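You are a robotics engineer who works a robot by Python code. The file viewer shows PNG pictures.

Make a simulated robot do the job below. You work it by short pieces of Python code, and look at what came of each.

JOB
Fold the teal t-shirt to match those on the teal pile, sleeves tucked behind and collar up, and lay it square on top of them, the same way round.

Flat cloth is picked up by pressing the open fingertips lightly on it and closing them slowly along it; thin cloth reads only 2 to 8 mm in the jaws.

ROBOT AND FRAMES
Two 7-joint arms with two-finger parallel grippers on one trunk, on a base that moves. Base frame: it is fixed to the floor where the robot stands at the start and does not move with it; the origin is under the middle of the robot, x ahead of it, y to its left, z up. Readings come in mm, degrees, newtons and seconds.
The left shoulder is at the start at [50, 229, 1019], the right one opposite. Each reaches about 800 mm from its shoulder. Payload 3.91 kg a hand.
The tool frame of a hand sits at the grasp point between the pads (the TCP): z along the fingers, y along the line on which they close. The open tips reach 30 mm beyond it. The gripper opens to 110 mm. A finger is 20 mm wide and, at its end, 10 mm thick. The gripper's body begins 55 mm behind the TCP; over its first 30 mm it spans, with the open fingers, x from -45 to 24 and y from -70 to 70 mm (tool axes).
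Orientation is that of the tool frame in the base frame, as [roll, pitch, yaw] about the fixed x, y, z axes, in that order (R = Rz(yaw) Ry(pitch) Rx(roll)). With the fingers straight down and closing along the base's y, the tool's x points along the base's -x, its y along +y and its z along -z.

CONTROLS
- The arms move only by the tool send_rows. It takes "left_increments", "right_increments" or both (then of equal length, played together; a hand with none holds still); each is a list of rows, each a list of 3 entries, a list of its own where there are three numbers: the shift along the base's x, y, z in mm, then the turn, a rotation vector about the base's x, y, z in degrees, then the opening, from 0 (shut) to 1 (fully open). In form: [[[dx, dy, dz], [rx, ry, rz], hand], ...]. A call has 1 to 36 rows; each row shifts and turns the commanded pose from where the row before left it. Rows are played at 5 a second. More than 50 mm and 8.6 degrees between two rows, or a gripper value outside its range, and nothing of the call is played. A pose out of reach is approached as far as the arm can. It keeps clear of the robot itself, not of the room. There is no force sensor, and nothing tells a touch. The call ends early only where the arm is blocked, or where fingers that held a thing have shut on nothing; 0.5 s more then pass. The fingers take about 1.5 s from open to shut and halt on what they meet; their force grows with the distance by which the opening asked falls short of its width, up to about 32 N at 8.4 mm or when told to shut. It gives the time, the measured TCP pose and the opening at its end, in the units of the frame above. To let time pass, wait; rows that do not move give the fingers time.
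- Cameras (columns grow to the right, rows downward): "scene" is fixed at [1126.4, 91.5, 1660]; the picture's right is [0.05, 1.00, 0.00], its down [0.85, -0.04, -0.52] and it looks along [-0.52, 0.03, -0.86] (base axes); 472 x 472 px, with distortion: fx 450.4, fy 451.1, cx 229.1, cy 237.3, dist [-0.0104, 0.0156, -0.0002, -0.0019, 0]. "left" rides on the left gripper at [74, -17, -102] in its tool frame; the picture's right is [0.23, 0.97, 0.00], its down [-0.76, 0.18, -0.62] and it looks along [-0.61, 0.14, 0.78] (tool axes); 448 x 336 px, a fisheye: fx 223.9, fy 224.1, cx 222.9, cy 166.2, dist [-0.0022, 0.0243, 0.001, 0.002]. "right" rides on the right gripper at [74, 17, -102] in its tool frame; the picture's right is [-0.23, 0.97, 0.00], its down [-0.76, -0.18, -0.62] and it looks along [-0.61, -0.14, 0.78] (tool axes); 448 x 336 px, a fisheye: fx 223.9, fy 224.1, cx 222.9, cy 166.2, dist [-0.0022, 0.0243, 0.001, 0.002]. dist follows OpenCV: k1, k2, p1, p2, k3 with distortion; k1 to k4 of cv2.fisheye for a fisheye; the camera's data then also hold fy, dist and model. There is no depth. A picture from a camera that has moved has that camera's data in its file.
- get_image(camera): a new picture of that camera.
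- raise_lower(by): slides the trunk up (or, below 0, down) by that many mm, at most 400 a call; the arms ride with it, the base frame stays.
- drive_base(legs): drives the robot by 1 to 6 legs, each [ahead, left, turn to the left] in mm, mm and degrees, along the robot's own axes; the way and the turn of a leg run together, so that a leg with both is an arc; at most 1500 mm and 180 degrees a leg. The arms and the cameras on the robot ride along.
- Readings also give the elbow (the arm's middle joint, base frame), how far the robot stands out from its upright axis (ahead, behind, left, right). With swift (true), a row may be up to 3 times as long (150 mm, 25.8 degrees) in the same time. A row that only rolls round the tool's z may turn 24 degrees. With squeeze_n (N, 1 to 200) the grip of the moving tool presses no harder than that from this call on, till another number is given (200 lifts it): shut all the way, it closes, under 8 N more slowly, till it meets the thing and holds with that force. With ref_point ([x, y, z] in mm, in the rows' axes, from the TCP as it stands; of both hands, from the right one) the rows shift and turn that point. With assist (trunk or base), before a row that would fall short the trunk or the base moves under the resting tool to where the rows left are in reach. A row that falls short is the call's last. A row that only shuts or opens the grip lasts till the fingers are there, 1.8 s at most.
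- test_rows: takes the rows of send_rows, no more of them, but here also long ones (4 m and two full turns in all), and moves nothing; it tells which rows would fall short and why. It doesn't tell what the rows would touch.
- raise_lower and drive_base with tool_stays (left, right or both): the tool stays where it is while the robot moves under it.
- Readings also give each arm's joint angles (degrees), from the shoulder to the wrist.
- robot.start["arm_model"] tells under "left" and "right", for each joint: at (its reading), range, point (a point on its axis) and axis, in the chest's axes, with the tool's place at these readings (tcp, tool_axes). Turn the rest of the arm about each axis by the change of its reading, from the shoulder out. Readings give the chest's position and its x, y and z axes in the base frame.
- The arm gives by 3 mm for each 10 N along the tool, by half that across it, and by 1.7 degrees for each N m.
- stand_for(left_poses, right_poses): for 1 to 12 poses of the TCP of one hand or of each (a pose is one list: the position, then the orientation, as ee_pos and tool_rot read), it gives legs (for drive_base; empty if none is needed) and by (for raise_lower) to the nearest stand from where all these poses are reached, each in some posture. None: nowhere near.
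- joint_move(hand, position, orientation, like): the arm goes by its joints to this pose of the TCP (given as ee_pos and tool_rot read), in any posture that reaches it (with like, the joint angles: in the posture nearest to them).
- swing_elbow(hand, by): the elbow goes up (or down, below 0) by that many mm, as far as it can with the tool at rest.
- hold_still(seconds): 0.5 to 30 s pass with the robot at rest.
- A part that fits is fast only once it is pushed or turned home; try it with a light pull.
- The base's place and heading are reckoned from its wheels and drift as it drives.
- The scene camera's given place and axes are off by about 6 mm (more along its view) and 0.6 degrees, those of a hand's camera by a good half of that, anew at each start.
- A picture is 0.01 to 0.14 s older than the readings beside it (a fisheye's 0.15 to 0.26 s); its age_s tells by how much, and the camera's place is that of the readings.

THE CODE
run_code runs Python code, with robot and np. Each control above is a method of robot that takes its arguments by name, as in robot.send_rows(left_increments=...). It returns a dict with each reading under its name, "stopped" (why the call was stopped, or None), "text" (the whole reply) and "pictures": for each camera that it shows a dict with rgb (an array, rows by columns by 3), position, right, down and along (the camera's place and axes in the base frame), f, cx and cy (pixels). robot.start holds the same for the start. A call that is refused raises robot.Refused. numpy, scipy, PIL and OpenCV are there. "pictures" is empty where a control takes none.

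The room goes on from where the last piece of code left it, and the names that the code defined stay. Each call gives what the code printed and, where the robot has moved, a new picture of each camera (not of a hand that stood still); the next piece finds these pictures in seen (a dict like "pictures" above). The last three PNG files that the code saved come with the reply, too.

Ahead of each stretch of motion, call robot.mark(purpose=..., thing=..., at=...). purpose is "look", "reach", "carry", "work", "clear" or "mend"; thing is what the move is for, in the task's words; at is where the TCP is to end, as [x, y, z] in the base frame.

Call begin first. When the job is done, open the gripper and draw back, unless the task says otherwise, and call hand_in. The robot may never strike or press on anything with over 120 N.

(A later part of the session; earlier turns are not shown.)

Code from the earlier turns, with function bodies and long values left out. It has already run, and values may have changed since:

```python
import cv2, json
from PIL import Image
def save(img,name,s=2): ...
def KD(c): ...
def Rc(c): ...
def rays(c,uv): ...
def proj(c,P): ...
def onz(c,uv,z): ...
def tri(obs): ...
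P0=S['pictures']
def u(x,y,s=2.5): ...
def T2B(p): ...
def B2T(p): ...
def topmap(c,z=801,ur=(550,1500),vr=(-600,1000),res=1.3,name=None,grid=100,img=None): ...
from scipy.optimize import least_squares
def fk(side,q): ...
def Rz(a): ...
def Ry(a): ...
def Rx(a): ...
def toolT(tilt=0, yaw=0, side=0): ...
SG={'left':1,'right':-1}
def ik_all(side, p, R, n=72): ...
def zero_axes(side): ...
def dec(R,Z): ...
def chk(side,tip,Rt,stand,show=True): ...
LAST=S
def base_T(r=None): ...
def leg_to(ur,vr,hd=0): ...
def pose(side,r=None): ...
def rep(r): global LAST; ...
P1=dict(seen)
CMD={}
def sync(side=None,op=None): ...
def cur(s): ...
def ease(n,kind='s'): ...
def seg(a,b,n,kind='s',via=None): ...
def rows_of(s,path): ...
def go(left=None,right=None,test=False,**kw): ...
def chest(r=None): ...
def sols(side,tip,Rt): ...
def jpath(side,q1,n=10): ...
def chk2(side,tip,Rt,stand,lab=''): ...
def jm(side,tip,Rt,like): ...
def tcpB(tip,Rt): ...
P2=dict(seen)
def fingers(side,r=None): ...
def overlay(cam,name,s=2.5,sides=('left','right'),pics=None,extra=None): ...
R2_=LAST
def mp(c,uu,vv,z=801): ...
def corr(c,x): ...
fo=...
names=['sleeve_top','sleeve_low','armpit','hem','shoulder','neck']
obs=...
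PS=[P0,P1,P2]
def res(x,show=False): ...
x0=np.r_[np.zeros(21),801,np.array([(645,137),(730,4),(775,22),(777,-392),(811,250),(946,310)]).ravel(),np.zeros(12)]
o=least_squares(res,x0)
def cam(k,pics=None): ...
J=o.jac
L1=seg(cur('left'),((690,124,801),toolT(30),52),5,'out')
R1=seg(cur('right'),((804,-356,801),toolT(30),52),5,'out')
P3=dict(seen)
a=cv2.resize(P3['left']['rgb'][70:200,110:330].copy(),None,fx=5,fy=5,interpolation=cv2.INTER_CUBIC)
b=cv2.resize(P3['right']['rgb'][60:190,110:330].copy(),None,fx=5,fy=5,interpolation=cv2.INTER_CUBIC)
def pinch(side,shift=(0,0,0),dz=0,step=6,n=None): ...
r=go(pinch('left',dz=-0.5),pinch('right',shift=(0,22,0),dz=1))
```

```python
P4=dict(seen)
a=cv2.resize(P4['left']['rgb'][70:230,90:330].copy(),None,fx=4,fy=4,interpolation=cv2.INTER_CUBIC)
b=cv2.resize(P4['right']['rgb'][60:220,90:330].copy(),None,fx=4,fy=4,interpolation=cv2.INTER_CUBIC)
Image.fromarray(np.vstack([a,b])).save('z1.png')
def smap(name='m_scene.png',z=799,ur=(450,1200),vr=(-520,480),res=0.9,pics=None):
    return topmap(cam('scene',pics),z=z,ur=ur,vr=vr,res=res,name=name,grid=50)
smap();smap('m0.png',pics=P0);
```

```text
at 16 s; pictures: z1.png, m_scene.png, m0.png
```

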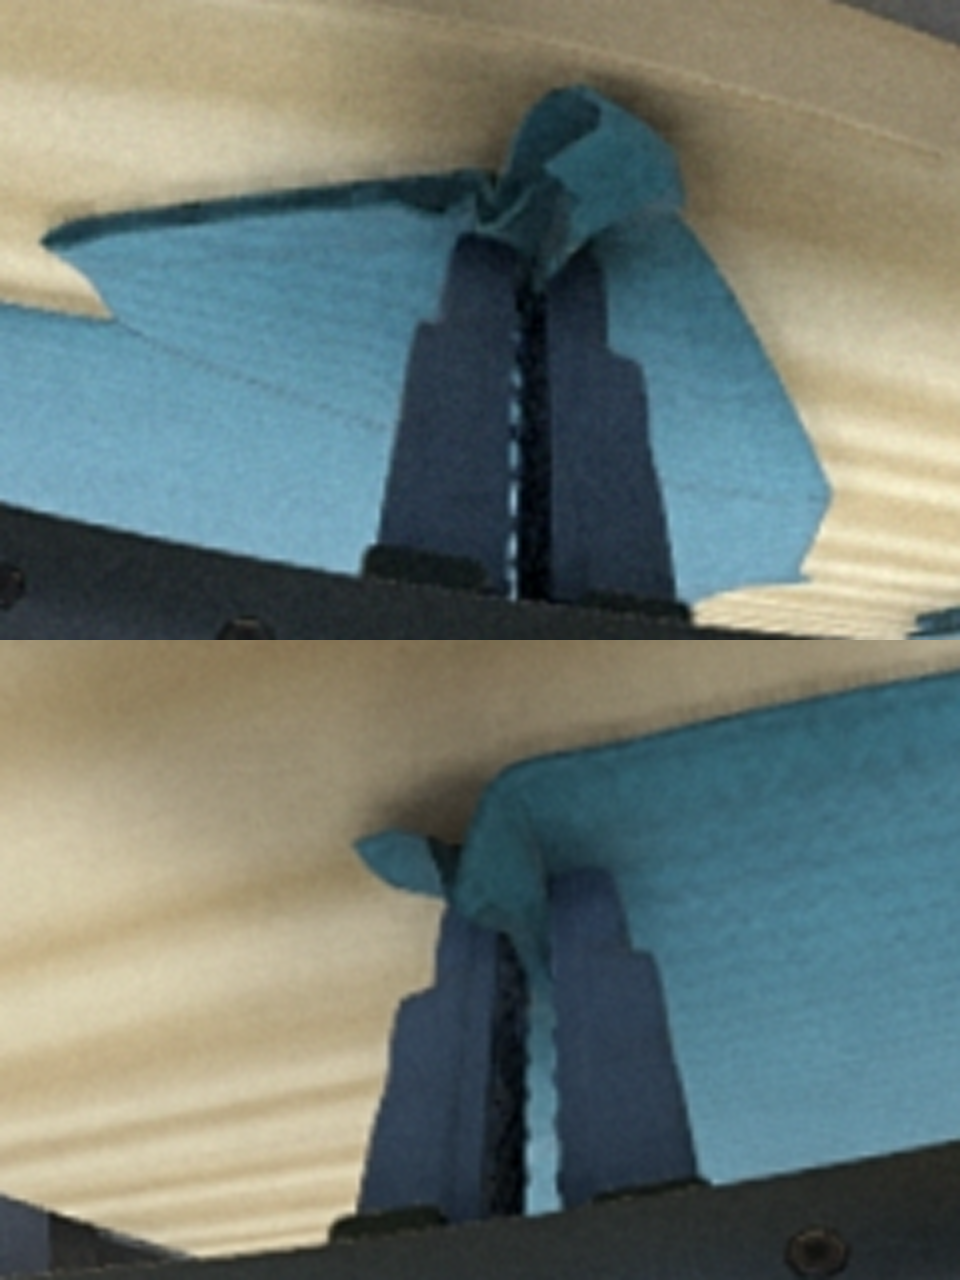

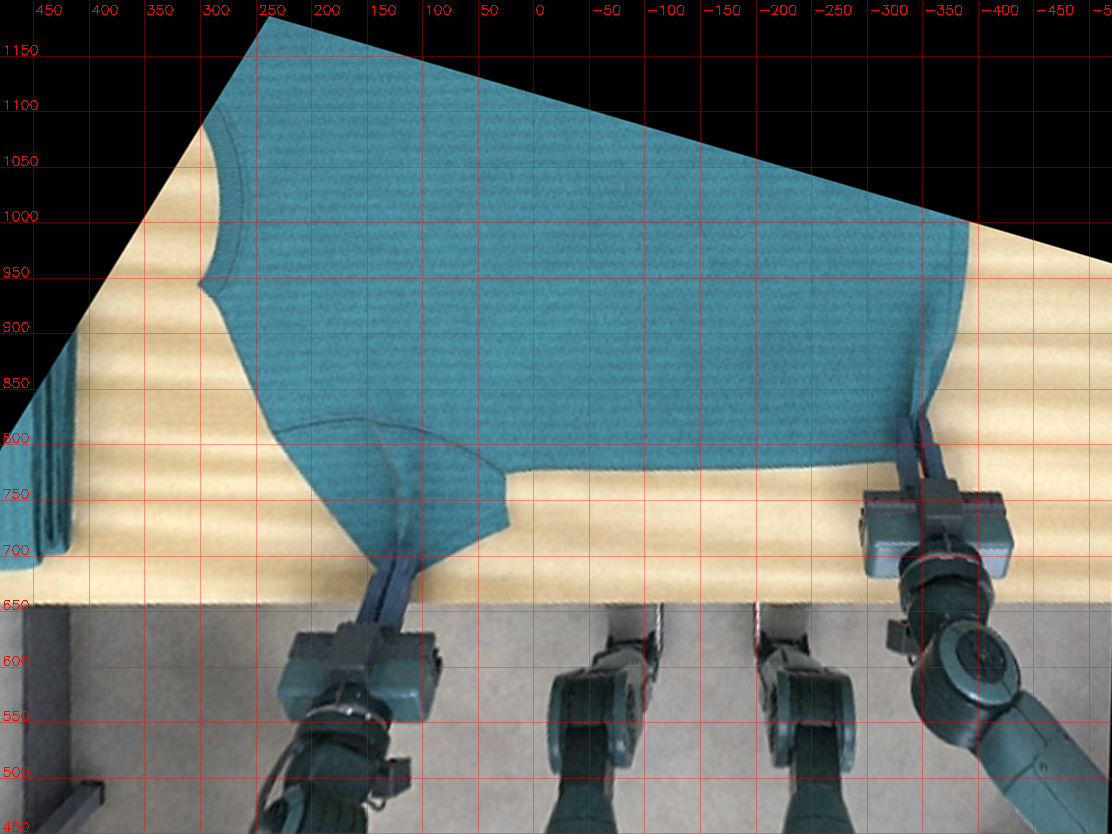

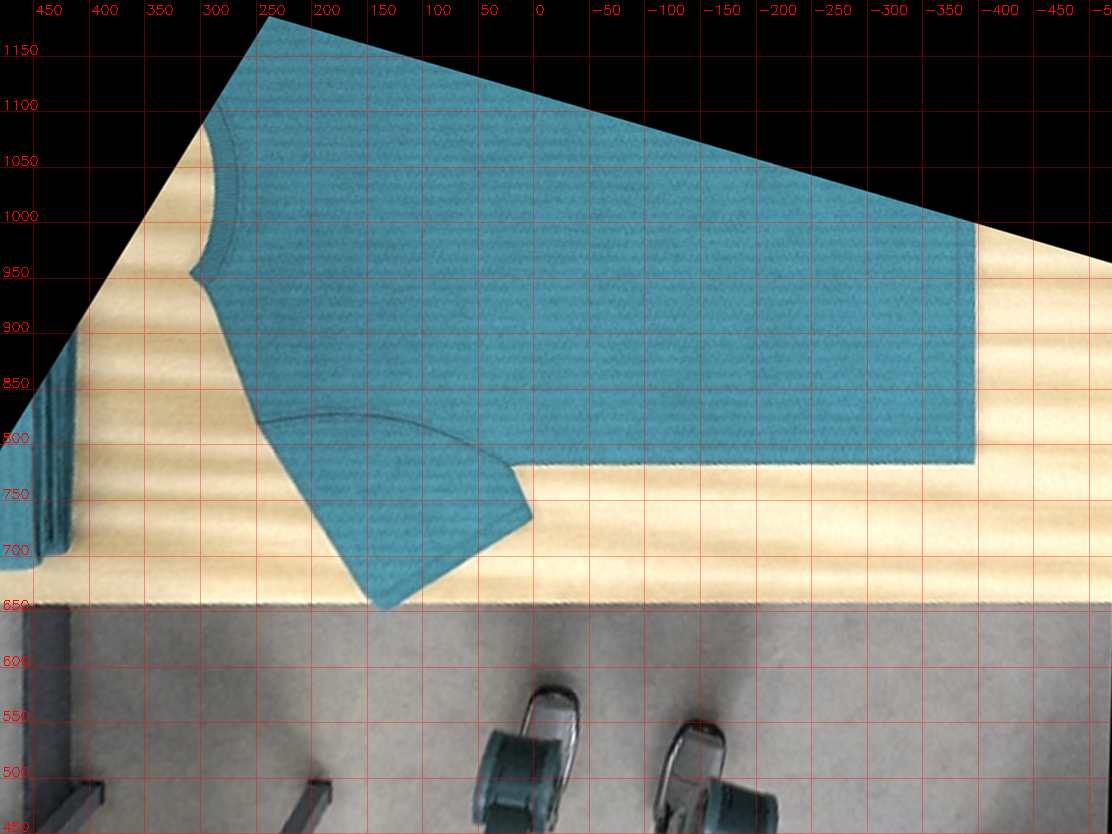

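```python
tl,_,_=cur('left');tr_,_,_=cur('right');print(tl,tr_)
L1=seg(cur('left'),((tl[0]-190,124,822),toolT(18),0),14,via=(tl[0]-30,124,826))
R1=seg(cur('right'),((tr_[0]-198,-334,822),toolT(18),0),14,via=(tr_[0]-31,-334,826))
robot.mark(purpose='work',thing='teal t-shirt (draw it nearer)',at=tcpB(*L1[-1][:2]))
r=go(L1,R1,test=True)
if 'short' not in r['text']:
    go(L1,R1)
```

```text
[690.  124.  800.5] [ 804. -334.  802.]
left rows 14 max step 20.1 mm 1.1 deg
right rows 14 max step 21.0 mm 1.1 deg
every row is in reach
left rows 14 max step 20.1 mm 1.1 deg
right rows 14 max step 21.0 mm 1.1 deg
t 18.8 stopped None base [ 202.6 -143.7   -0.1] chest [ 201.1 -140.5 1218.9] out [420.0, 300.0, 580.0, 510.0]
  left tipT [500.1 123.8 821.8] zT [0.31, -0.0, -0.95] open 3.3 q [6.0, 69.0, -48.0, 136.0, 29.0, -72.0, 64.0] elbT [ 276.  372. 1095.]
  right tipT [ 605.8 -334.1  821.8] zT [0.31, -0.0, -0.95] open 3.1 q [88.0, 45.0, -127.0, 119.0, -134.0, 57.0, -87.0] elbT [ 481. -578. 1197.]
  err left [ 0.1 -0.2 -0.2] 0.1 deg
  err right [-0.2 -0.  -0.2] 0.1 deg
at 19 s; pictures: scene, right, left
```

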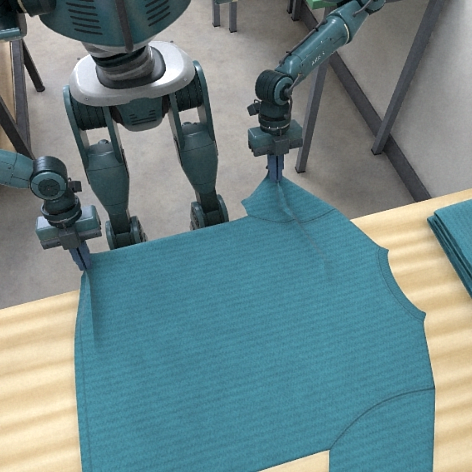

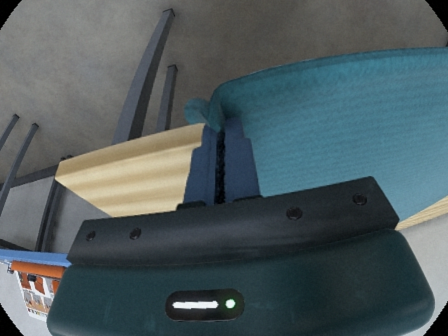

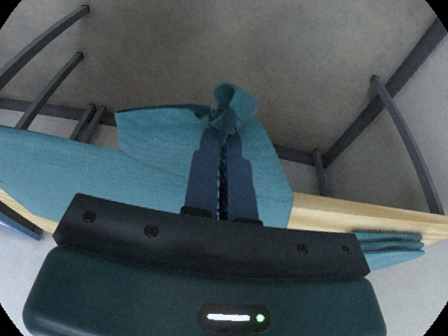

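```python
P5=dict(seen);R5=LAST
im=[]
for P,rd in ((P5,R5),):
    c=cam('scene',P)
    for sd in SG:
        p,R=pose(sd,rd);q=proj(c,p+30*R[:,2])[0];x0_,y0_=int(q[0])-30,int(q[1])-40
        z=cv2.resize(c['rgb'][y0_:y0_+60,x0_:x0_+60].copy(),None,fx=9,fy=9,interpolation=cv2.INTER_CUBIC)
        for f in fingers(sd,rd):
            uv=(proj(c,f)-[x0_,y0_]+.5)*9-.5;cv2.polylines(z,[uv.round().astype(np.int32)],True,(255,255,0),1)
        im.append(z)
c=cam('scene',P2)
for sd in SG:
    p,R=pose(sd,R2_);q=proj(c,p+30*R[:,2])[0];x0_,y0_=int(q[0])-30,int(q[1])-40
    z=cv2.resize(c['rgb'][y0_:y0_+60,x0_:x0_+60].copy(),None,fx=9,fy=9,interpolation=cv2.INTER_CUBIC)
    for f in fingers(sd,R2_):
        uv=(proj(c,f)-[x0_,y0_]+.5)*9-.5;cv2.polylines(z,[uv.round().astype(np.int32)],True,(255,255,0),1)
    im.append(z)
Image.fromarray(np.vstack([np.hstack(im[:2]),np.hstack(im[2:])])).save('z1.png')
smap();
```

```text
at 19 s; pictures: z1.png, m_scene.png
```

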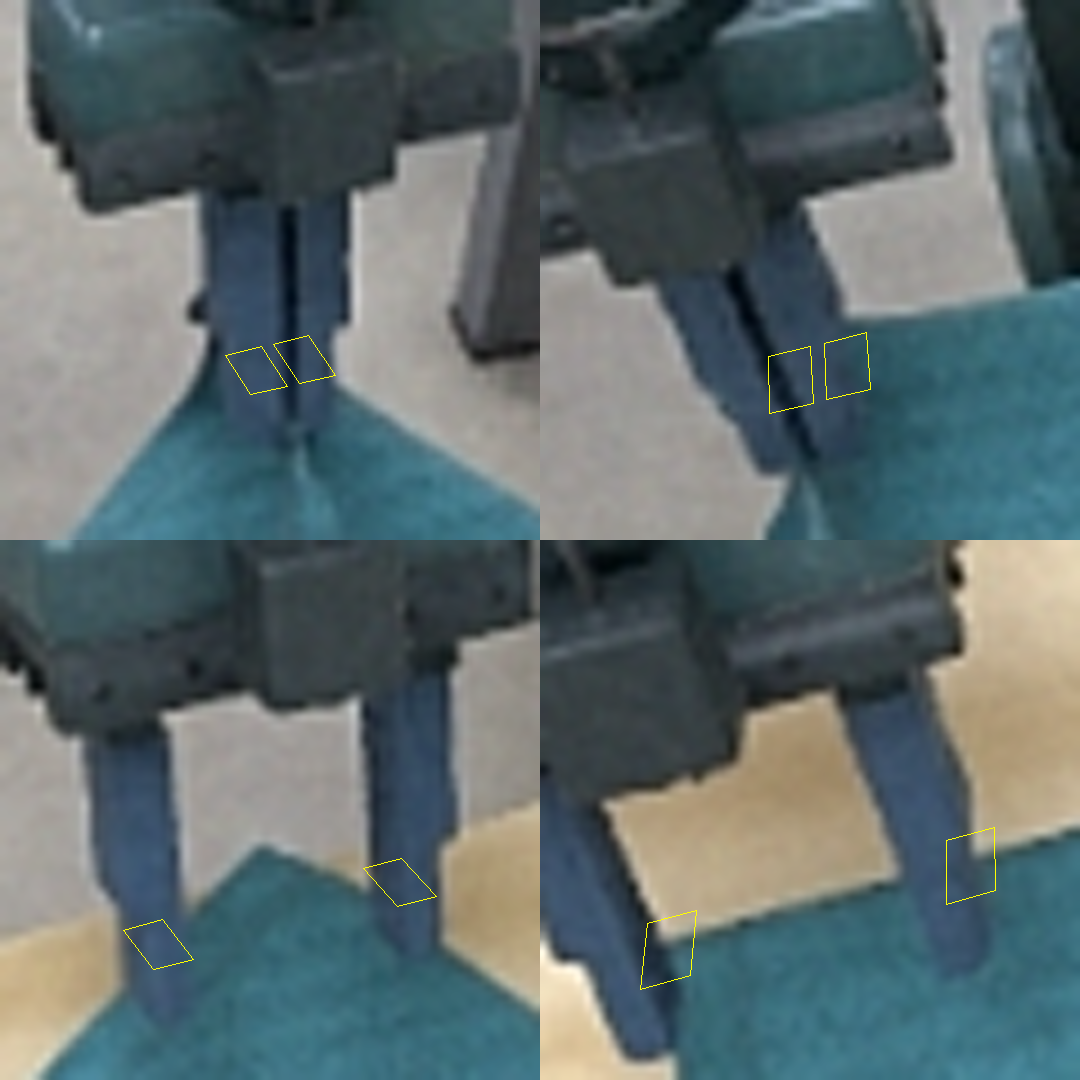

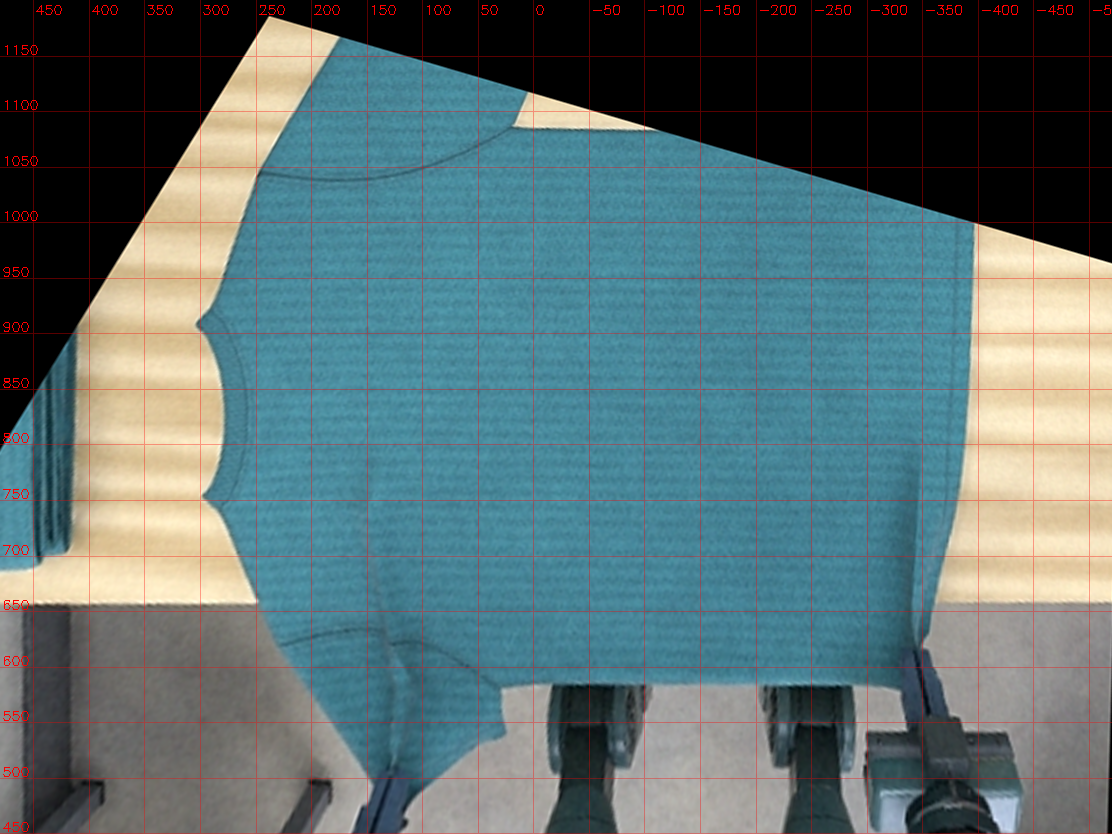

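```python
so=[]
for (P,rd,sd,px,offs) in [(P5,R5,'left',(290,445),(0,0)),(P5,R5,'right',(812,465),(540,0)),(P2,R2_,'left',(292,993),(0,540)),(P2,R2_,'right',(806,1017),(540,540))]:
    c=cam('scene',P);p,R=pose(sd,rd);q=proj(c,p+30*R[:,2])[0];x0_,y0_=int(q[0])-30,int(q[1])-40
    so.append((p+R@np.array([-10,0,30]),np.array([(px[0]-offs[0]+.5)/9-.5+x0_,(px[1]-offs[1]+.5)/9-.5+y0_])))
def res2(x,show=False):
    cal={'left':x[0:6],'right':x[6:12],'scene':x[12:18]};od=x[18:21];z=x[21];pts=x[22:34].reshape(6,2);ae=x[34:52].reshape(2,3,3);fl=x[52]
    r=[x[0:3]/3.5,x[3:6]/.35,x[6:9]/3.5,x[9:12]/.35,x[12:15]/7,x[15:18]/.6,od/np.array([6,6,.4]),ae.ravel()/2.5,[fl/3]]
    def w(X,i,inv=False):
        return X if i==0 else Rz(od[2])@(X-[200,-140,0])+[200+od[0],-140+od[1],0]
    for cm,P,rd,(fx,fy),px in fo:
        p,R=pose(cm,rd);e=proj(corr(P[cm],cal[cm]),p+R@np.array([fx,fy,30+fl]))[0]-u(*px);r.append(e/1.0)
    for cm,i,k,px in obs:
        X=w(np.r_[pts[names.index(k)],z],i)
        if cm!='scene': X=X+ae[int(cm=='right'),i]
        e=proj(corr(PS[i][cm],cal[cm]),T2B(X))[0]-px;r.append(e/0.7)
        if show: print(cm,i,k,e)
    for j,(X,px) in enumerate(so):
        X=B2T(X)-ae[j%2,2]+fl*np.array([.4,0,-.9]);X=Rz(-od[2])@(X-[200+od[0],-140+od[1],0])+[200,-140,0]
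        e=proj(corr(P0['scene'],cal['scene']),T2B(X))[0]-px;r.append(e/0.8)
        if show: print('so',e)
    r.append([(z-2+ae[0,2,2]+fl*.87-797.5)/1.5,(z-2+ae[1,2,2]+fl*.87-800)/1.5])
    return np.concatenate(r)
o2=least_squares(res2,np.r_[x0[:34],np.zeros(19)]);x2=o2.x;res2(x2,True)
np.set_printoptions(precision=2)
print(o2.cost*2,len(o2.fun)-len(x2));print(x2[:6],x2[6:12],x2[12:18],'od',x2[18:21],'z',x2[21],x2[22:34].reshape(6,2),x2[34:52].reshape(2,3,3),x2[52]);np.set_printoptions(precision=1)
```

```text
scene 0 sleeve_top [-0.6  0.8]
left 0 sleeve_top [0.2 0.5]
scene 0 sleeve_low [0.4 0.3]
left 0 sleeve_low [ 0.1 -0.2]
scene 0 armpit [-0.  -0.4]
left 0 armpit [-0.4 -0.5]
scene 0 hem [-0.2  0.1]
left 0 hem [-0.4 -0.1]
scene 0 shoulder [-0.1 -0.1]
left 0 shoulder [0.1 0.2]
scene 0 neck [-0.5  0.1]
left 0 neck [0.1 0.2]
right 0 sleeve_top [-0.5  0.2]
right 0 neck [ 0.7 -0.2]
left 1 sleeve_top [0.2 0.1]
left 1 sleeve_low [ 0.  -0.3]
left 1 armpit [ 0.3 -0.6]
left 1 hem [-0.2  0. ]
left 1 neck [-0.1  0.4]
right 1 sleeve_top [ 0.4 -0.3]
right 1 sleeve_low [ 0.2 -0. ]
right 1 hem [-0.3 -0.1]
right 1 neck [0.2 0. ]
left 2 sleeve_top [ 0.2 -0.2]
left 2 sleeve_low [-0.3  0. ]
left 2 armpit [-0.2  1.2]
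right 2 hem [ 0.2 -0. ]
so [ 0.  -1.1]
so [ 0.2 -0.1]
so [0.7 0. ]
so [0.4 0.1]
58.348971938633085 79
[ 2.95 -5.68 -2.38 -0.07 -0.29  0.1 ] [-1.83 -0.08  1.33  0.18  0.51 -0.03] [ 4.74  3.02 10.53  0.24 -0.19  0.23] od [-3.69 -0.25  0.05] z 799.3526476508707 [[ 641.88  137.59]
 [ 725.33    4.31]
 [ 769.27   22.76]
 [ 772.49 -391.28]
 [ 808.    249.79]
 [ 944.38  309.4 ]] [[[ 0.22  0.69 -1.18]
  [ 2.03 -1.4  -0.02]
  [-3.57  3.84 -1.53]]

 [[ 0.24  0.04 -0.1 ]
  [ 1.88 -1.51 -1.05]
  [-0.98 -0.97  2.53]]] -0.9724998647493489
at 19 s; pictures: none, as the robot has not moved
```

```python
CAL={'left':x2[0:6],'right':x2[6:12],'scene':x2[12:18]}
smap(z=799.4);smap('m0.png',pics=P0,z=799.4)
a=topmap(cam('left',P1),z=848,ur=(640,1120),vr=(350,780),res=0.8,grid=50);b=topmap(cam('right',P1),z=848,ur=(640,1120),vr=(350,780),res=0.8,grid=50)
Image.fromarray(np.hstack([a,b])).save('pile.png')
```

```text
at 19 s; pictures: m_scene.png, m0.png, pile.png
```

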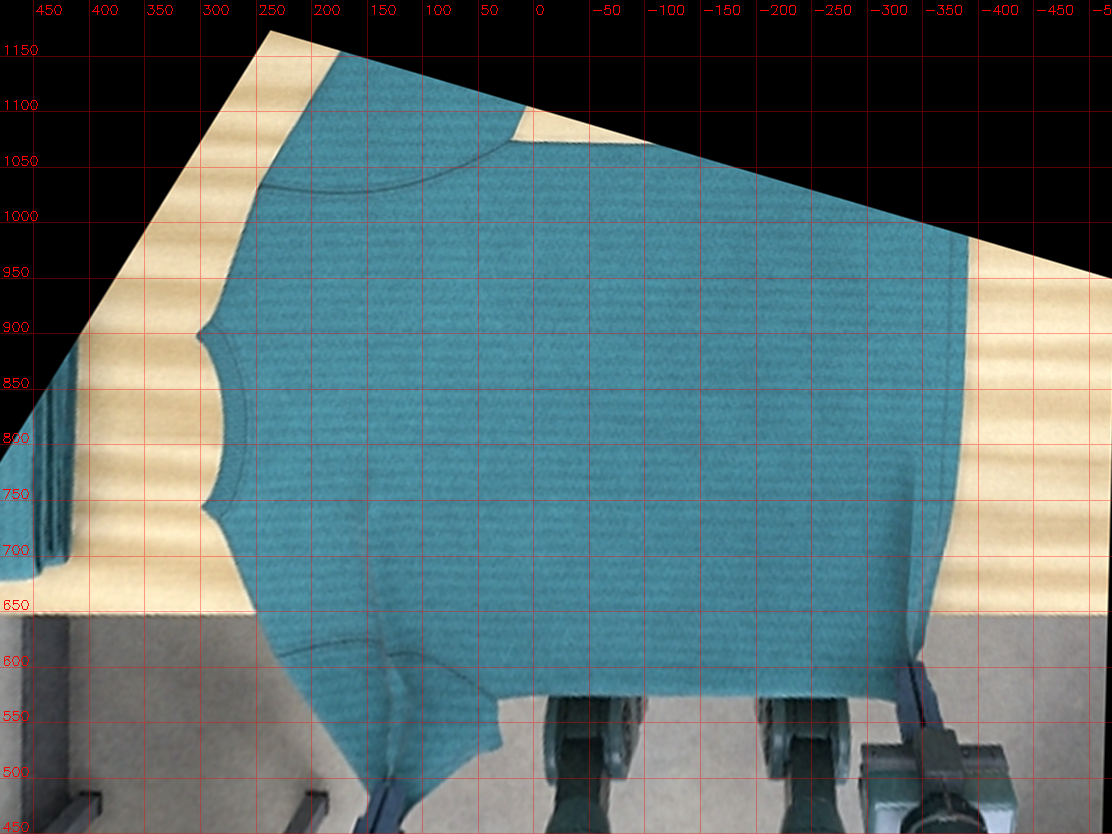

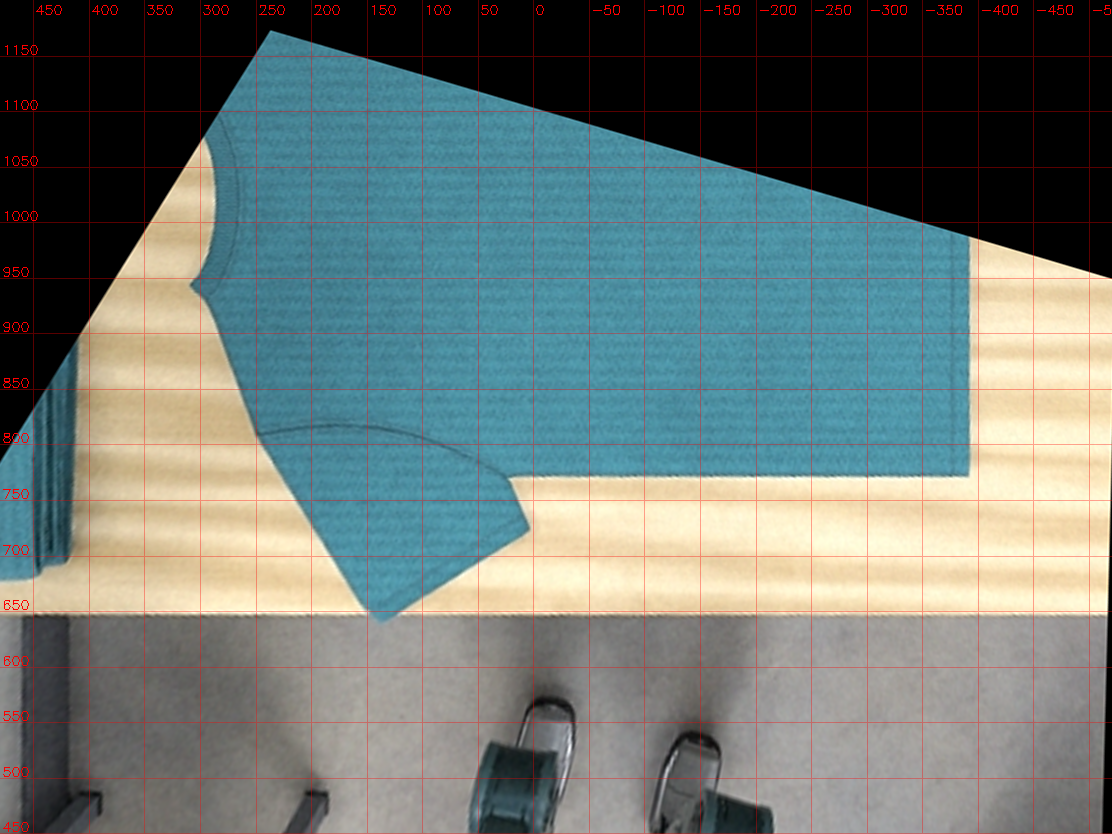

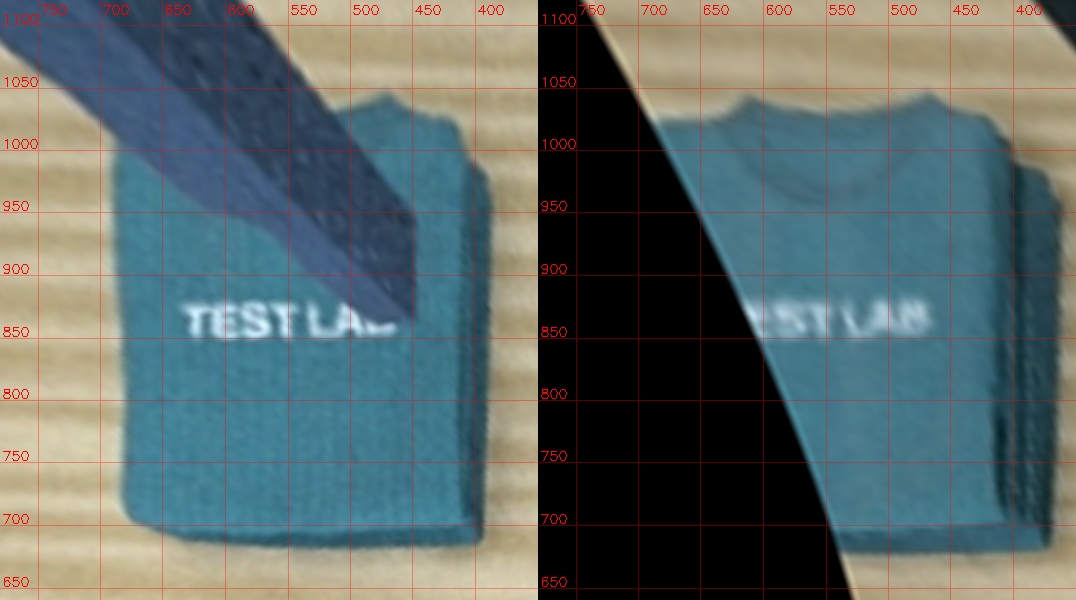

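```python
def arc(side,uc,zc,R0,R1,phis,tilts,vs,op=0,dirn=1,ex=-10,zend=0):
    out=[]
    for ph,tl,v in zip(phis,tilts,vs):
        Rt=toolT(tl);R=R0+(R1-R0)*ph/180
        corner=np.array([uc-dirn*R*np.cos(np.radians(ph)),v,zc+R*np.sin(np.radians(ph))+zend*(ph/180)**2])
        out.append((corner-ex*Rt[:,0],Rt,op))
    return out
for s in SG:
    t,Rt,_=cur(s);print(s,t-10*Rt[:,0])
n=14;e=ease(n)
L1=arc('left',679,806,170,152,6.5+(104-6.5)*e,18+(-31-18)*e,[124]*n,zend=10)
R1=arc('right',681,806,68,54,16+(104-16)*e,18+(-36-18)*e,[-334]*n,zend=12)
print(L1[0][0],L1[-1][0],R1[0][0],R1[-1][0])
for st in [(201,-140,0,200),(520,-140,0,200)]:
    chk2('left',*L1[-1][:2],st);chk2('right',*R1[-1][:2],st)
robot.mark(purpose='work',thing='teal t-shirt (fold near side)',at=tcpB((824,124,822),toolT(-58)))
r=go(L1,R1,test=True)
if 'short' not in r['text']:
    go(L1,R1)
```

```text
left [509.5 124.  825.1]
right [ 615.5 -334.   825.1]
[503.3 124.  834.3] [709.  124.  969.3] [ 608.8 -334.   825.8] [ 687.4 -334.   874. ]
 left [709. 124. 969.] d=576 | m=15 [99, 22, -130, 47, 131, -100, 16] | m=10 [93, 25, -114, 47, -62, 105, -161]
 right [ 687. -334.  874.] d=591 | m=18 [85, 11, -129, 37, 133, -97, 18] | m=13 [81, 13, -114, 37, -61, 101, -159]
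 left [709. 124. 969.] d=262 | m=7 [48, 72, -59, 137, 103, -106, 66] | m=7 [48, 72, -59, 137, -77, 106, -114]
 right [ 687. -334.  874.] d=300 | m=15 [91, 48, -130, 129, 103, -68, 70] | m=15 [91, 48, -130, 129, -77, 68, -110]
left rows 14 max step 28.1 mm 4.5 deg
right rows 14 max step 11.7 mm 4.9 deg
every row is in reach
left rows 14 max step 28.1 mm 4.5 deg
right rows 14 max step 11.7 mm 4.9 deg
t 22.4 stopped None base [ 202.5 -143.6   -0.1] chest [ 200.5 -140.8 1222.6] out [680.0, 300.0, 400.0, 350.0]
  left tipT [709.5 123.9 969.3] zT [-0.51, -0.0, -0.86] open 3.1 q [83.0, 26.0, -88.0, 46.0, 97.0, -114.0, 22.0] elbT [ 535.  208. 1187.]
  right tipT [ 687.1 -333.4  874. ] zT [-0.58, -0.0, -0.81] open 3.1 q [80.0, 14.0, -113.0, 37.0, -62.0, 101.0, -158.0] elbT [ 552. -423. 1163.]
  err left [ 0.4 -0.1  0. ] 0.3 deg
  err right [-0.4  0.7  0.1] 0.4 deg
at 23 s; pictures: scene, right, left
```

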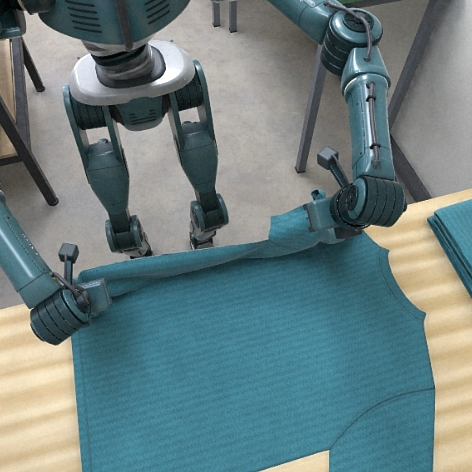

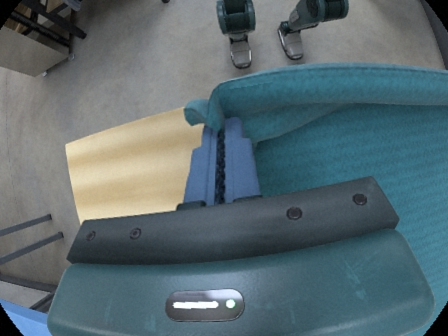

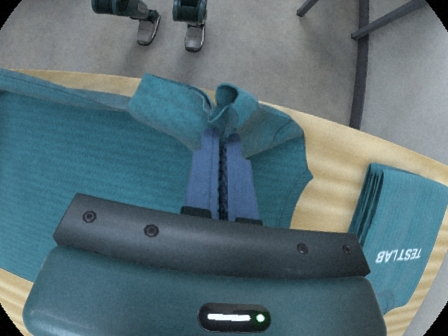

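```python
P6=dict(seen)
lg=leg_to(518,-143);lg[2]=0.0;print(lg)
r=rep(robot.drive_base(legs=[lg],tool_stays='both'))
print(r['text'])
for s in SG: print(s,B2T(pose(s)[0]-CMD[s][0]))
```

```text
[315.475277615684, 0.9204481851104209, 0.0]
t 30.3 stopped None base [ 517.7 -140.5    0.2] chest [ 520.3 -139.9 1218.9] out [360.0, 300.0, 580.0, 530.0]
  left tipT [714.1 122.5 969.2] zT [-0.52, -0.0, -0.86] open 3.1 q [74.0, 73.0, -88.0, 136.0, 106.0, -99.0, 64.0] elbT [ 675.  380. 1190.]
  right tipT [ 691.1 -335.7  873.9] zT [-0.58, 0.0, -0.81] open 3.1 q [86.0, 51.0, -124.0, 128.0, -79.0, 72.0, -110.0] elbT [ 779. -599. 1193.]
t: 30.3
left_ee_pos: [681.3, 288.3, 994.9]
left_tool_rot: [-179.9, -31.1, -166.5]
left_opening: 3.1
left_joint angles: [74.4, 73.1, -87.6, 135.8, 105.6, -98.6, 64.0]
left_elbow: [568.9, 526.0, 1190.0]
right_ee_pos: [767.2, -162.4, 898.2]
right_tool_rot: [179.8, -35.8, -166.5]
right_opening: 3.1
right_joint angles: [86.0, 50.8, -123.8, 128.4, -79.1, 71.7, -110.1]
right_elbow: [896.1, -402.0, 1193.0]
trunk travel left (down, up): [-439.0, 64.0]
robot x, y, heading: [536.2, -16.7, 13.6]
stands out: [360.0, 300.0, 580.0, 530.0]
chest position: [538.6, -15.5, 1218.9]
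chest axes: [[0.9726, 0.2325, 0.0], [-0.2325, 0.9726, 0.0], [0.0, 0.0, 1.0]]
left [ 5.1 -1.4 -0.2]
right [ 3.6 -1.8 -0.1]
at 31 s; pictures: scene, right, left
```

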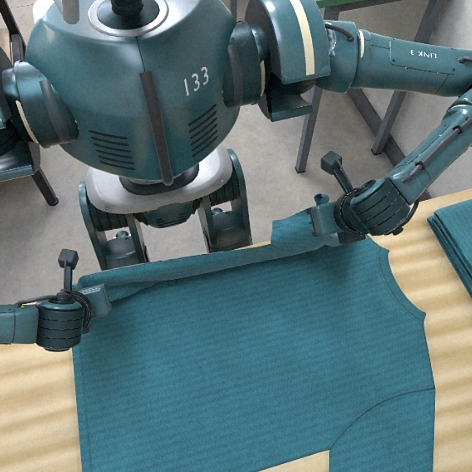

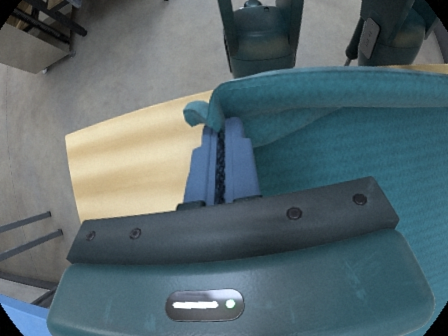

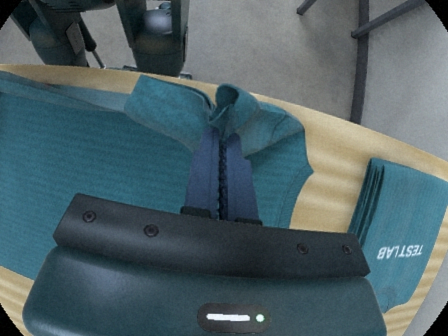

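```python
P7=dict(seen);sync()
kw=dict(z=797,ur=(580,1100),vr=(-600,760),res=1.1,grid=50)
for k in ('left','right'):
    a=topmap(cam(k,P6),**kw);b=topmap(cam(k,P7),**kw)
    Image.fromarray(np.vstack([a,b])).save(f'm_{k}.png')
```

```text
at 31 s; pictures: m_left.png, m_right.png
```

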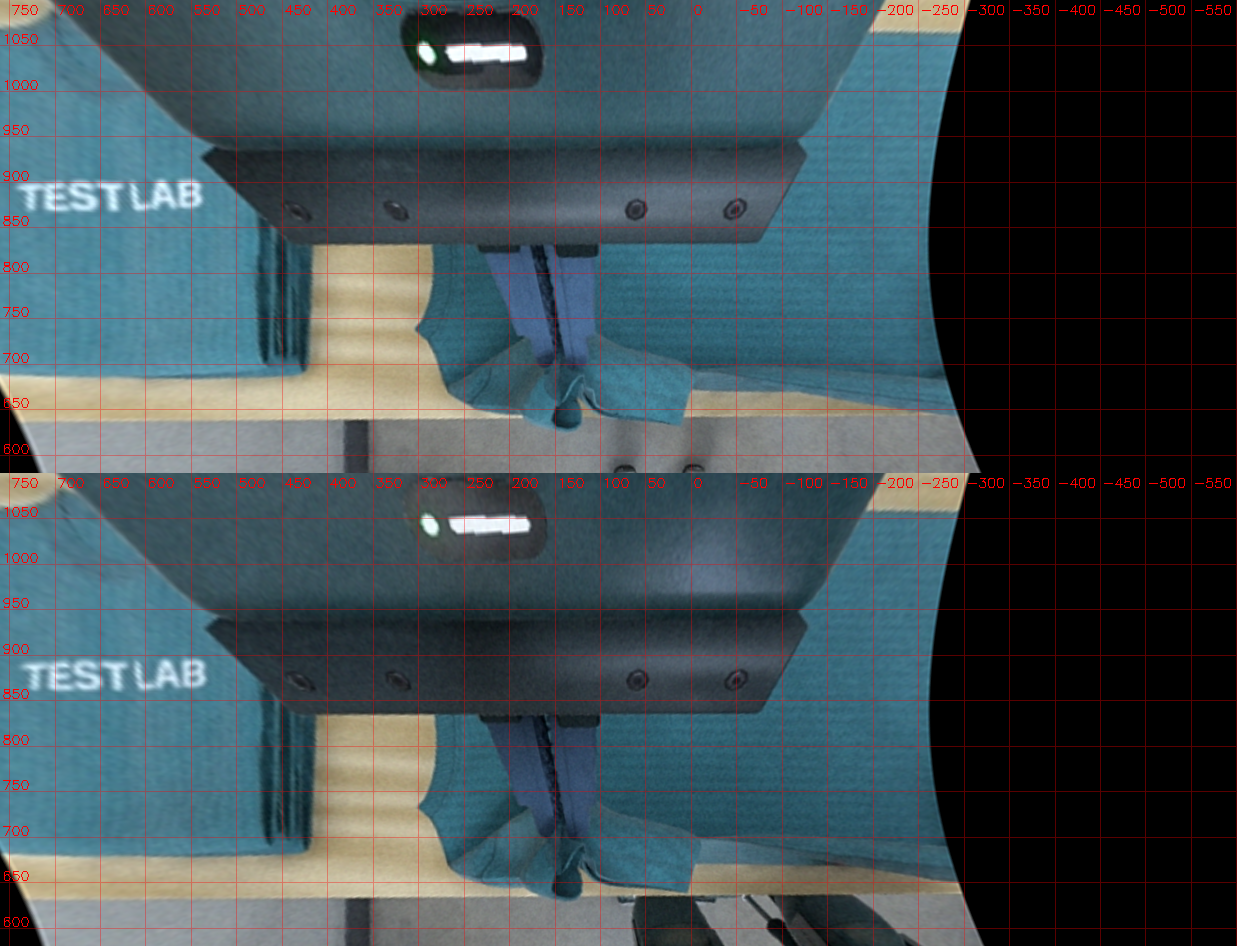

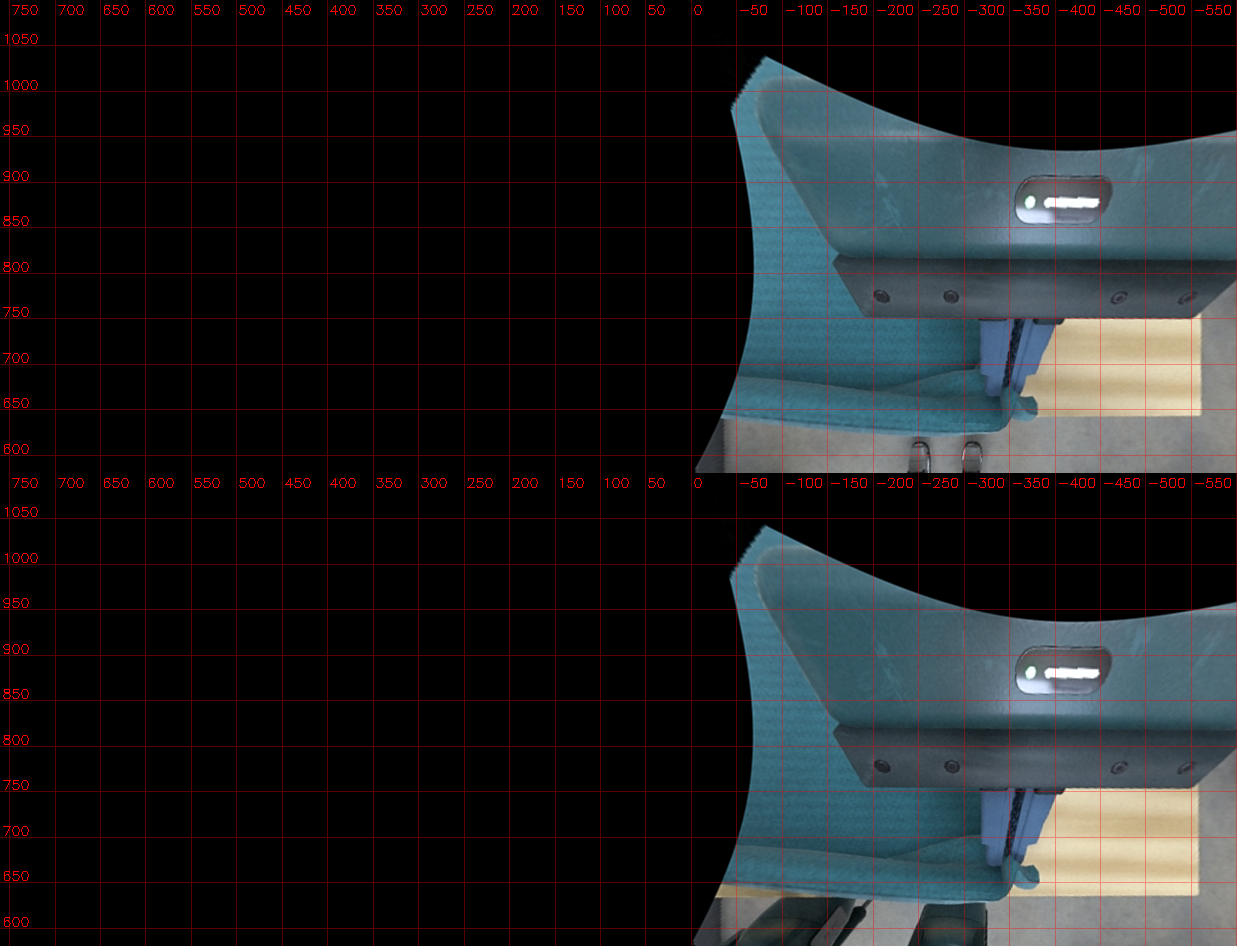

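```python
def arc2(side,uc,zc,end_corner,tilt1,n,tilt0,ex=-10,kind='s',op=0):
    t,Rt,_=cur(side);c0=t+ex*Rt[:,0];c1=np.array(end_corner,float)
    a0=np.arctan2(c0[2]-zc,c0[0]-uc);a1=np.arctan2(c1[2]-zc,c1[0]-uc)
    r0=np.hypot(c0[2]-zc,c0[0]-uc);r1=np.hypot(c1[2]-zc,c1[0]-uc);out=[]
    for e in ease(n,kind):
        a=a0+(a1-a0)*e;r=r0+(r1-r0)*min(1,e*1.5);Rt=toolT(tilt0+(tilt1-tilt0)*e)
        c=np.array([uc+r*np.cos(a),c0[1]+(c1[1]-c0[1])*e,zc+r*np.sin(a)])
        out.append((c-ex*Rt[:,0],Rt,op))
    return out
L1=arc2('left',673,806,(825,124,820),-60,12,-31);R1=arc2('right',675,806,(728,-336,822),-66,12,-36)
print(L1[-1][0],R1[-1][0])
r=go(L1,R1,test=True)
if 'short' not in r['text']:
    go(L1,R1)
```

```text
[820.  124.  828.7] [ 723.9 -336.   831.1]
left rows 12 max step 21.2 mm 3.1 deg
right rows 12 max step 7.5 mm 3.2 deg
every row is in reach
left rows 12 max step 21.2 mm 3.1 deg
right rows 12 max step 7.5 mm 3.2 deg
t 33.5 stopped None base [ 517.8 -140.5    0.2] chest [ 520.3 -140.1 1218.4] out [540.0, 300.0, 470.0, 470.0]
  left tipT [819.7 123.8 828.4] zT [-0.87, 0.0, -0.5] open 3.1 q [64.0, 38.0, -101.0, 70.0, 112.0, -108.0, 34.0] elbT [ 799.  263. 1100.]
  right tipT [ 723.8 -335.3  831.3] zT [-0.91, 0.0, -0.41] open 3.1 q [70.0, 35.0, -120.0, 89.0, -54.0, 91.0, -136.0] elbT [ 815. -534. 1121.]
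  err left [-0.3 -0.3 -0.3] 0.3 deg
  err right [-0.2  0.6  0.3] 0.4 deg
at 34 s; pictures: scene, right, left
```

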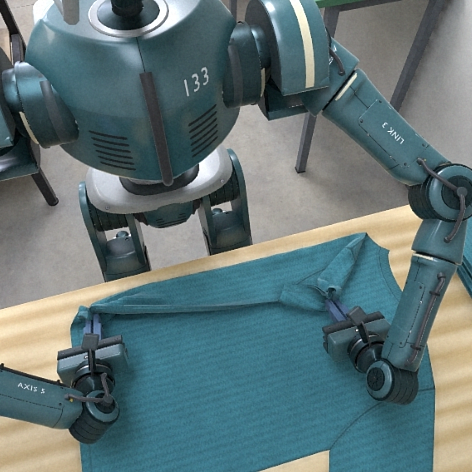

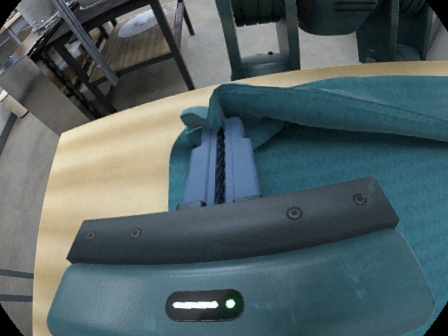

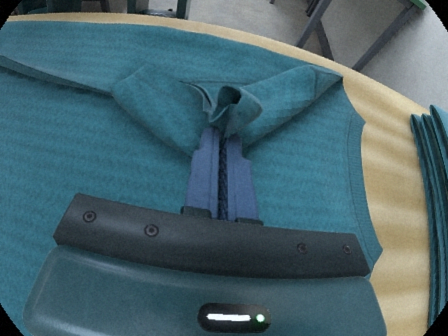

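```python
P8=dict(seen)
smap(z=804,ur=(600,1150),vr=(-480,400),res=0.75);
save(P8['scene']['rgb'][200:400,40:440],'z1.png',3)
```

```text
at 34 s; pictures: m_scene.png, z1.png
```

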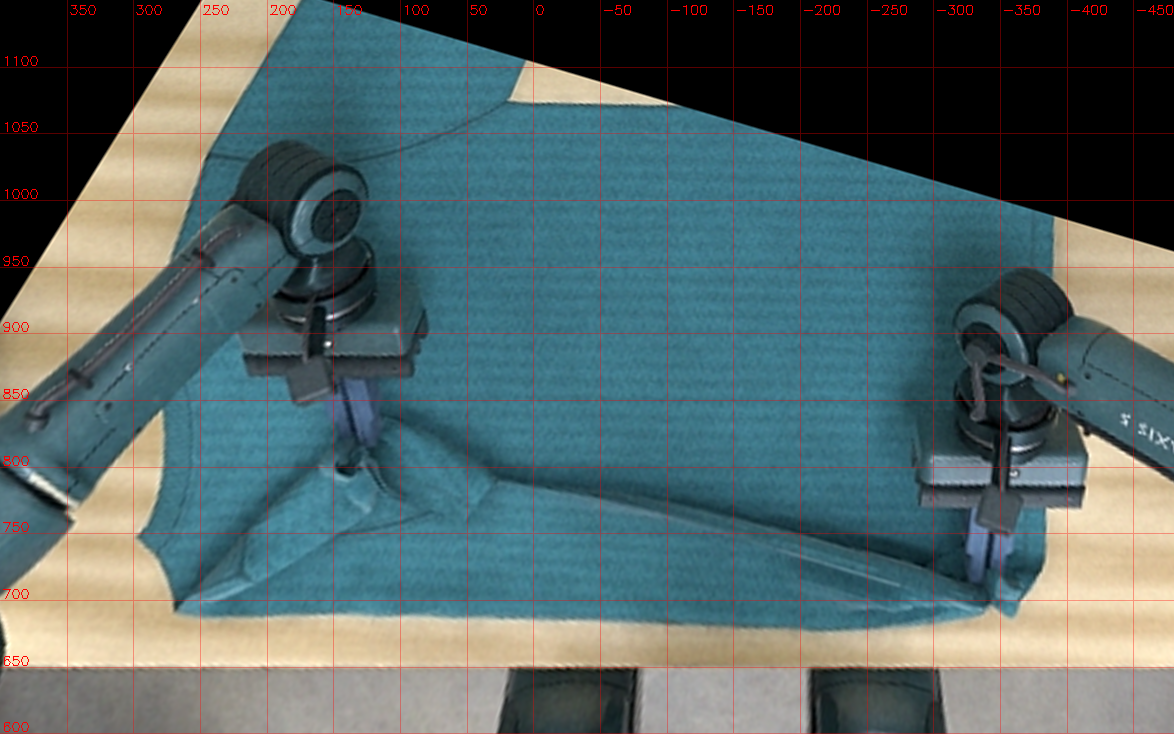

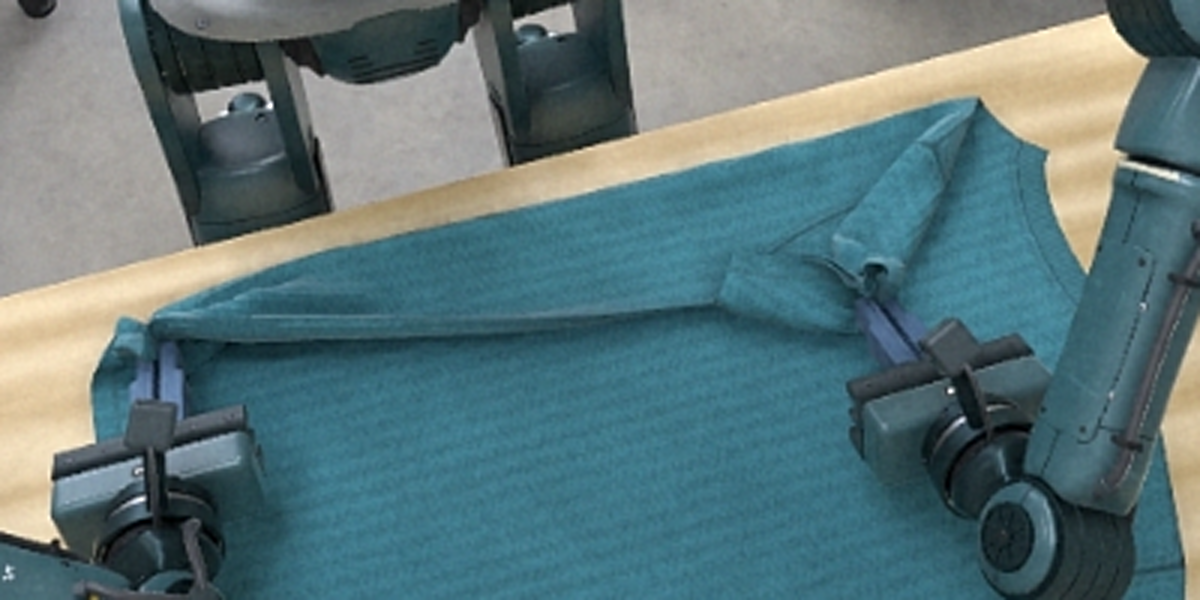

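```python
tl,Rl,_=cur('left');tr_,Rr,_=cur('right')
L1=[(tl,Rl,16),(tl,Rl,30),(tl+[2,0,0],Rl,44),(tl+[5,0,0],Rl,52)]
R1=[(tr_+[0,-3,0],Rr,16),(tr_+[0,-7,0],Rr,30),(tr_+[2,-11,0],Rr,44),(tr_+[5,-14,0],Rr,52)]
L1+=seg(L1[-1],((960,124,885),toolT(-25),52),8,via=(900,124,832))
R1+=seg(R1[-1],((880,-354,885),toolT(-30),52),8,via=(810,-352,835))
robot.mark(purpose='clear',thing='teal t-shirt (let go of near side)',at=tcpB(*L1[-1][:2]))
r=go(L1,R1,test=True)
if 'short' not in r['text']:
    go(L1,R1)
```

```text
left rows 12 max step 22.3 mm 5.5 deg
right rows 12 max step 24.5 mm 5.7 deg
every row is in reach
left rows 12 max step 22.3 mm 5.5 deg
right rows 12 max step 24.5 mm 5.7 deg
t 36.4 stopped None base [ 517.8 -140.5    0.2] chest [ 520.3 -140.  1218.9] out [590.0, 300.0, 480.0, 490.0]
  left tipT [960.4 124.2 885.4] zT [-0.42, -0.0, -0.91] open 52.1 q [78.0, 42.0, -95.0, 77.0, 98.0, -95.0, 35.0] elbT [ 809.  280. 1165.]
  right tipT [ 879.9 -353.7  885.1] zT [-0.5, -0.0, -0.87] open 51.7 q [90.0, 41.0, -116.0, 94.0, -68.0, 84.0, -133.0] elbT [ 816. -559. 1208.]
  err left [0.4 0.3 0.4] 0.1 deg
  err right [-0.1  0.4  0.1] 0.2 deg
at 36 s; pictures: scene, right, left
```

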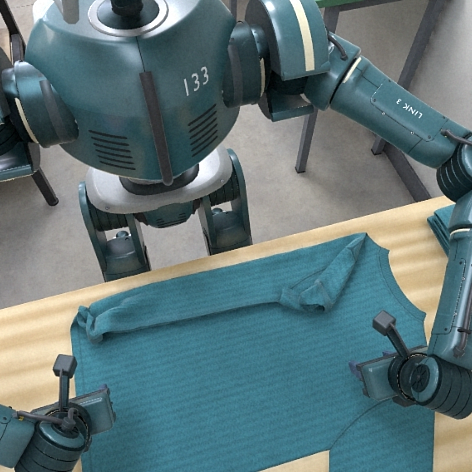

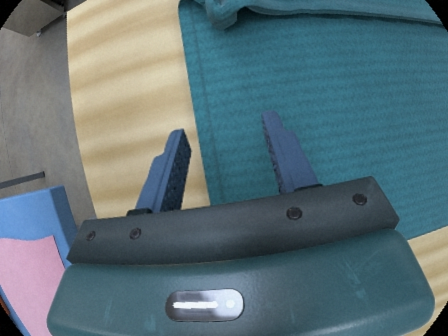

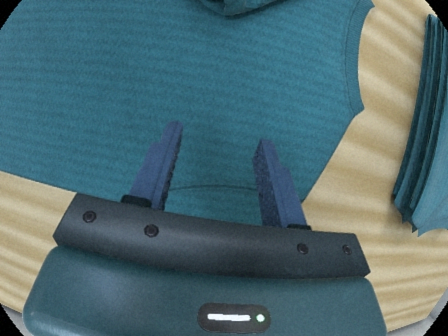

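```python
P9=dict(seen)
smap(z=804,ur=(600,1150),vr=(-480,400),res=0.75);
a=cv2.resize(P9['scene']['rgb'][220:330,260:400].copy(),None,fx=7,fy=7,interpolation=cv2.INTER_CUBIC)
b=cv2.resize(P9['scene']['rgb'][275:355,60:200].copy(),None,fx=7,fy=7,interpolation=cv2.INTER_CUBIC)
Image.fromarray(np.vstack([a,b])).save('z1.png')
a=cv2.resize(P9['left']['rgb'][0:50,160:400].copy(),None,fx=5,fy=5,interpolation=cv2.INTER_CUBIC)
b=cv2.resize(P9['right']['rgb'][0:50,160:400].copy(),None,fx=5,fy=5,interpolation=cv2.INTER_CUBIC)
Image.fromarray(np.vstack([a,b])).save('z2.png')
```

```text
at 36 s; pictures: m_scene.png, z1.png, z2.png
```

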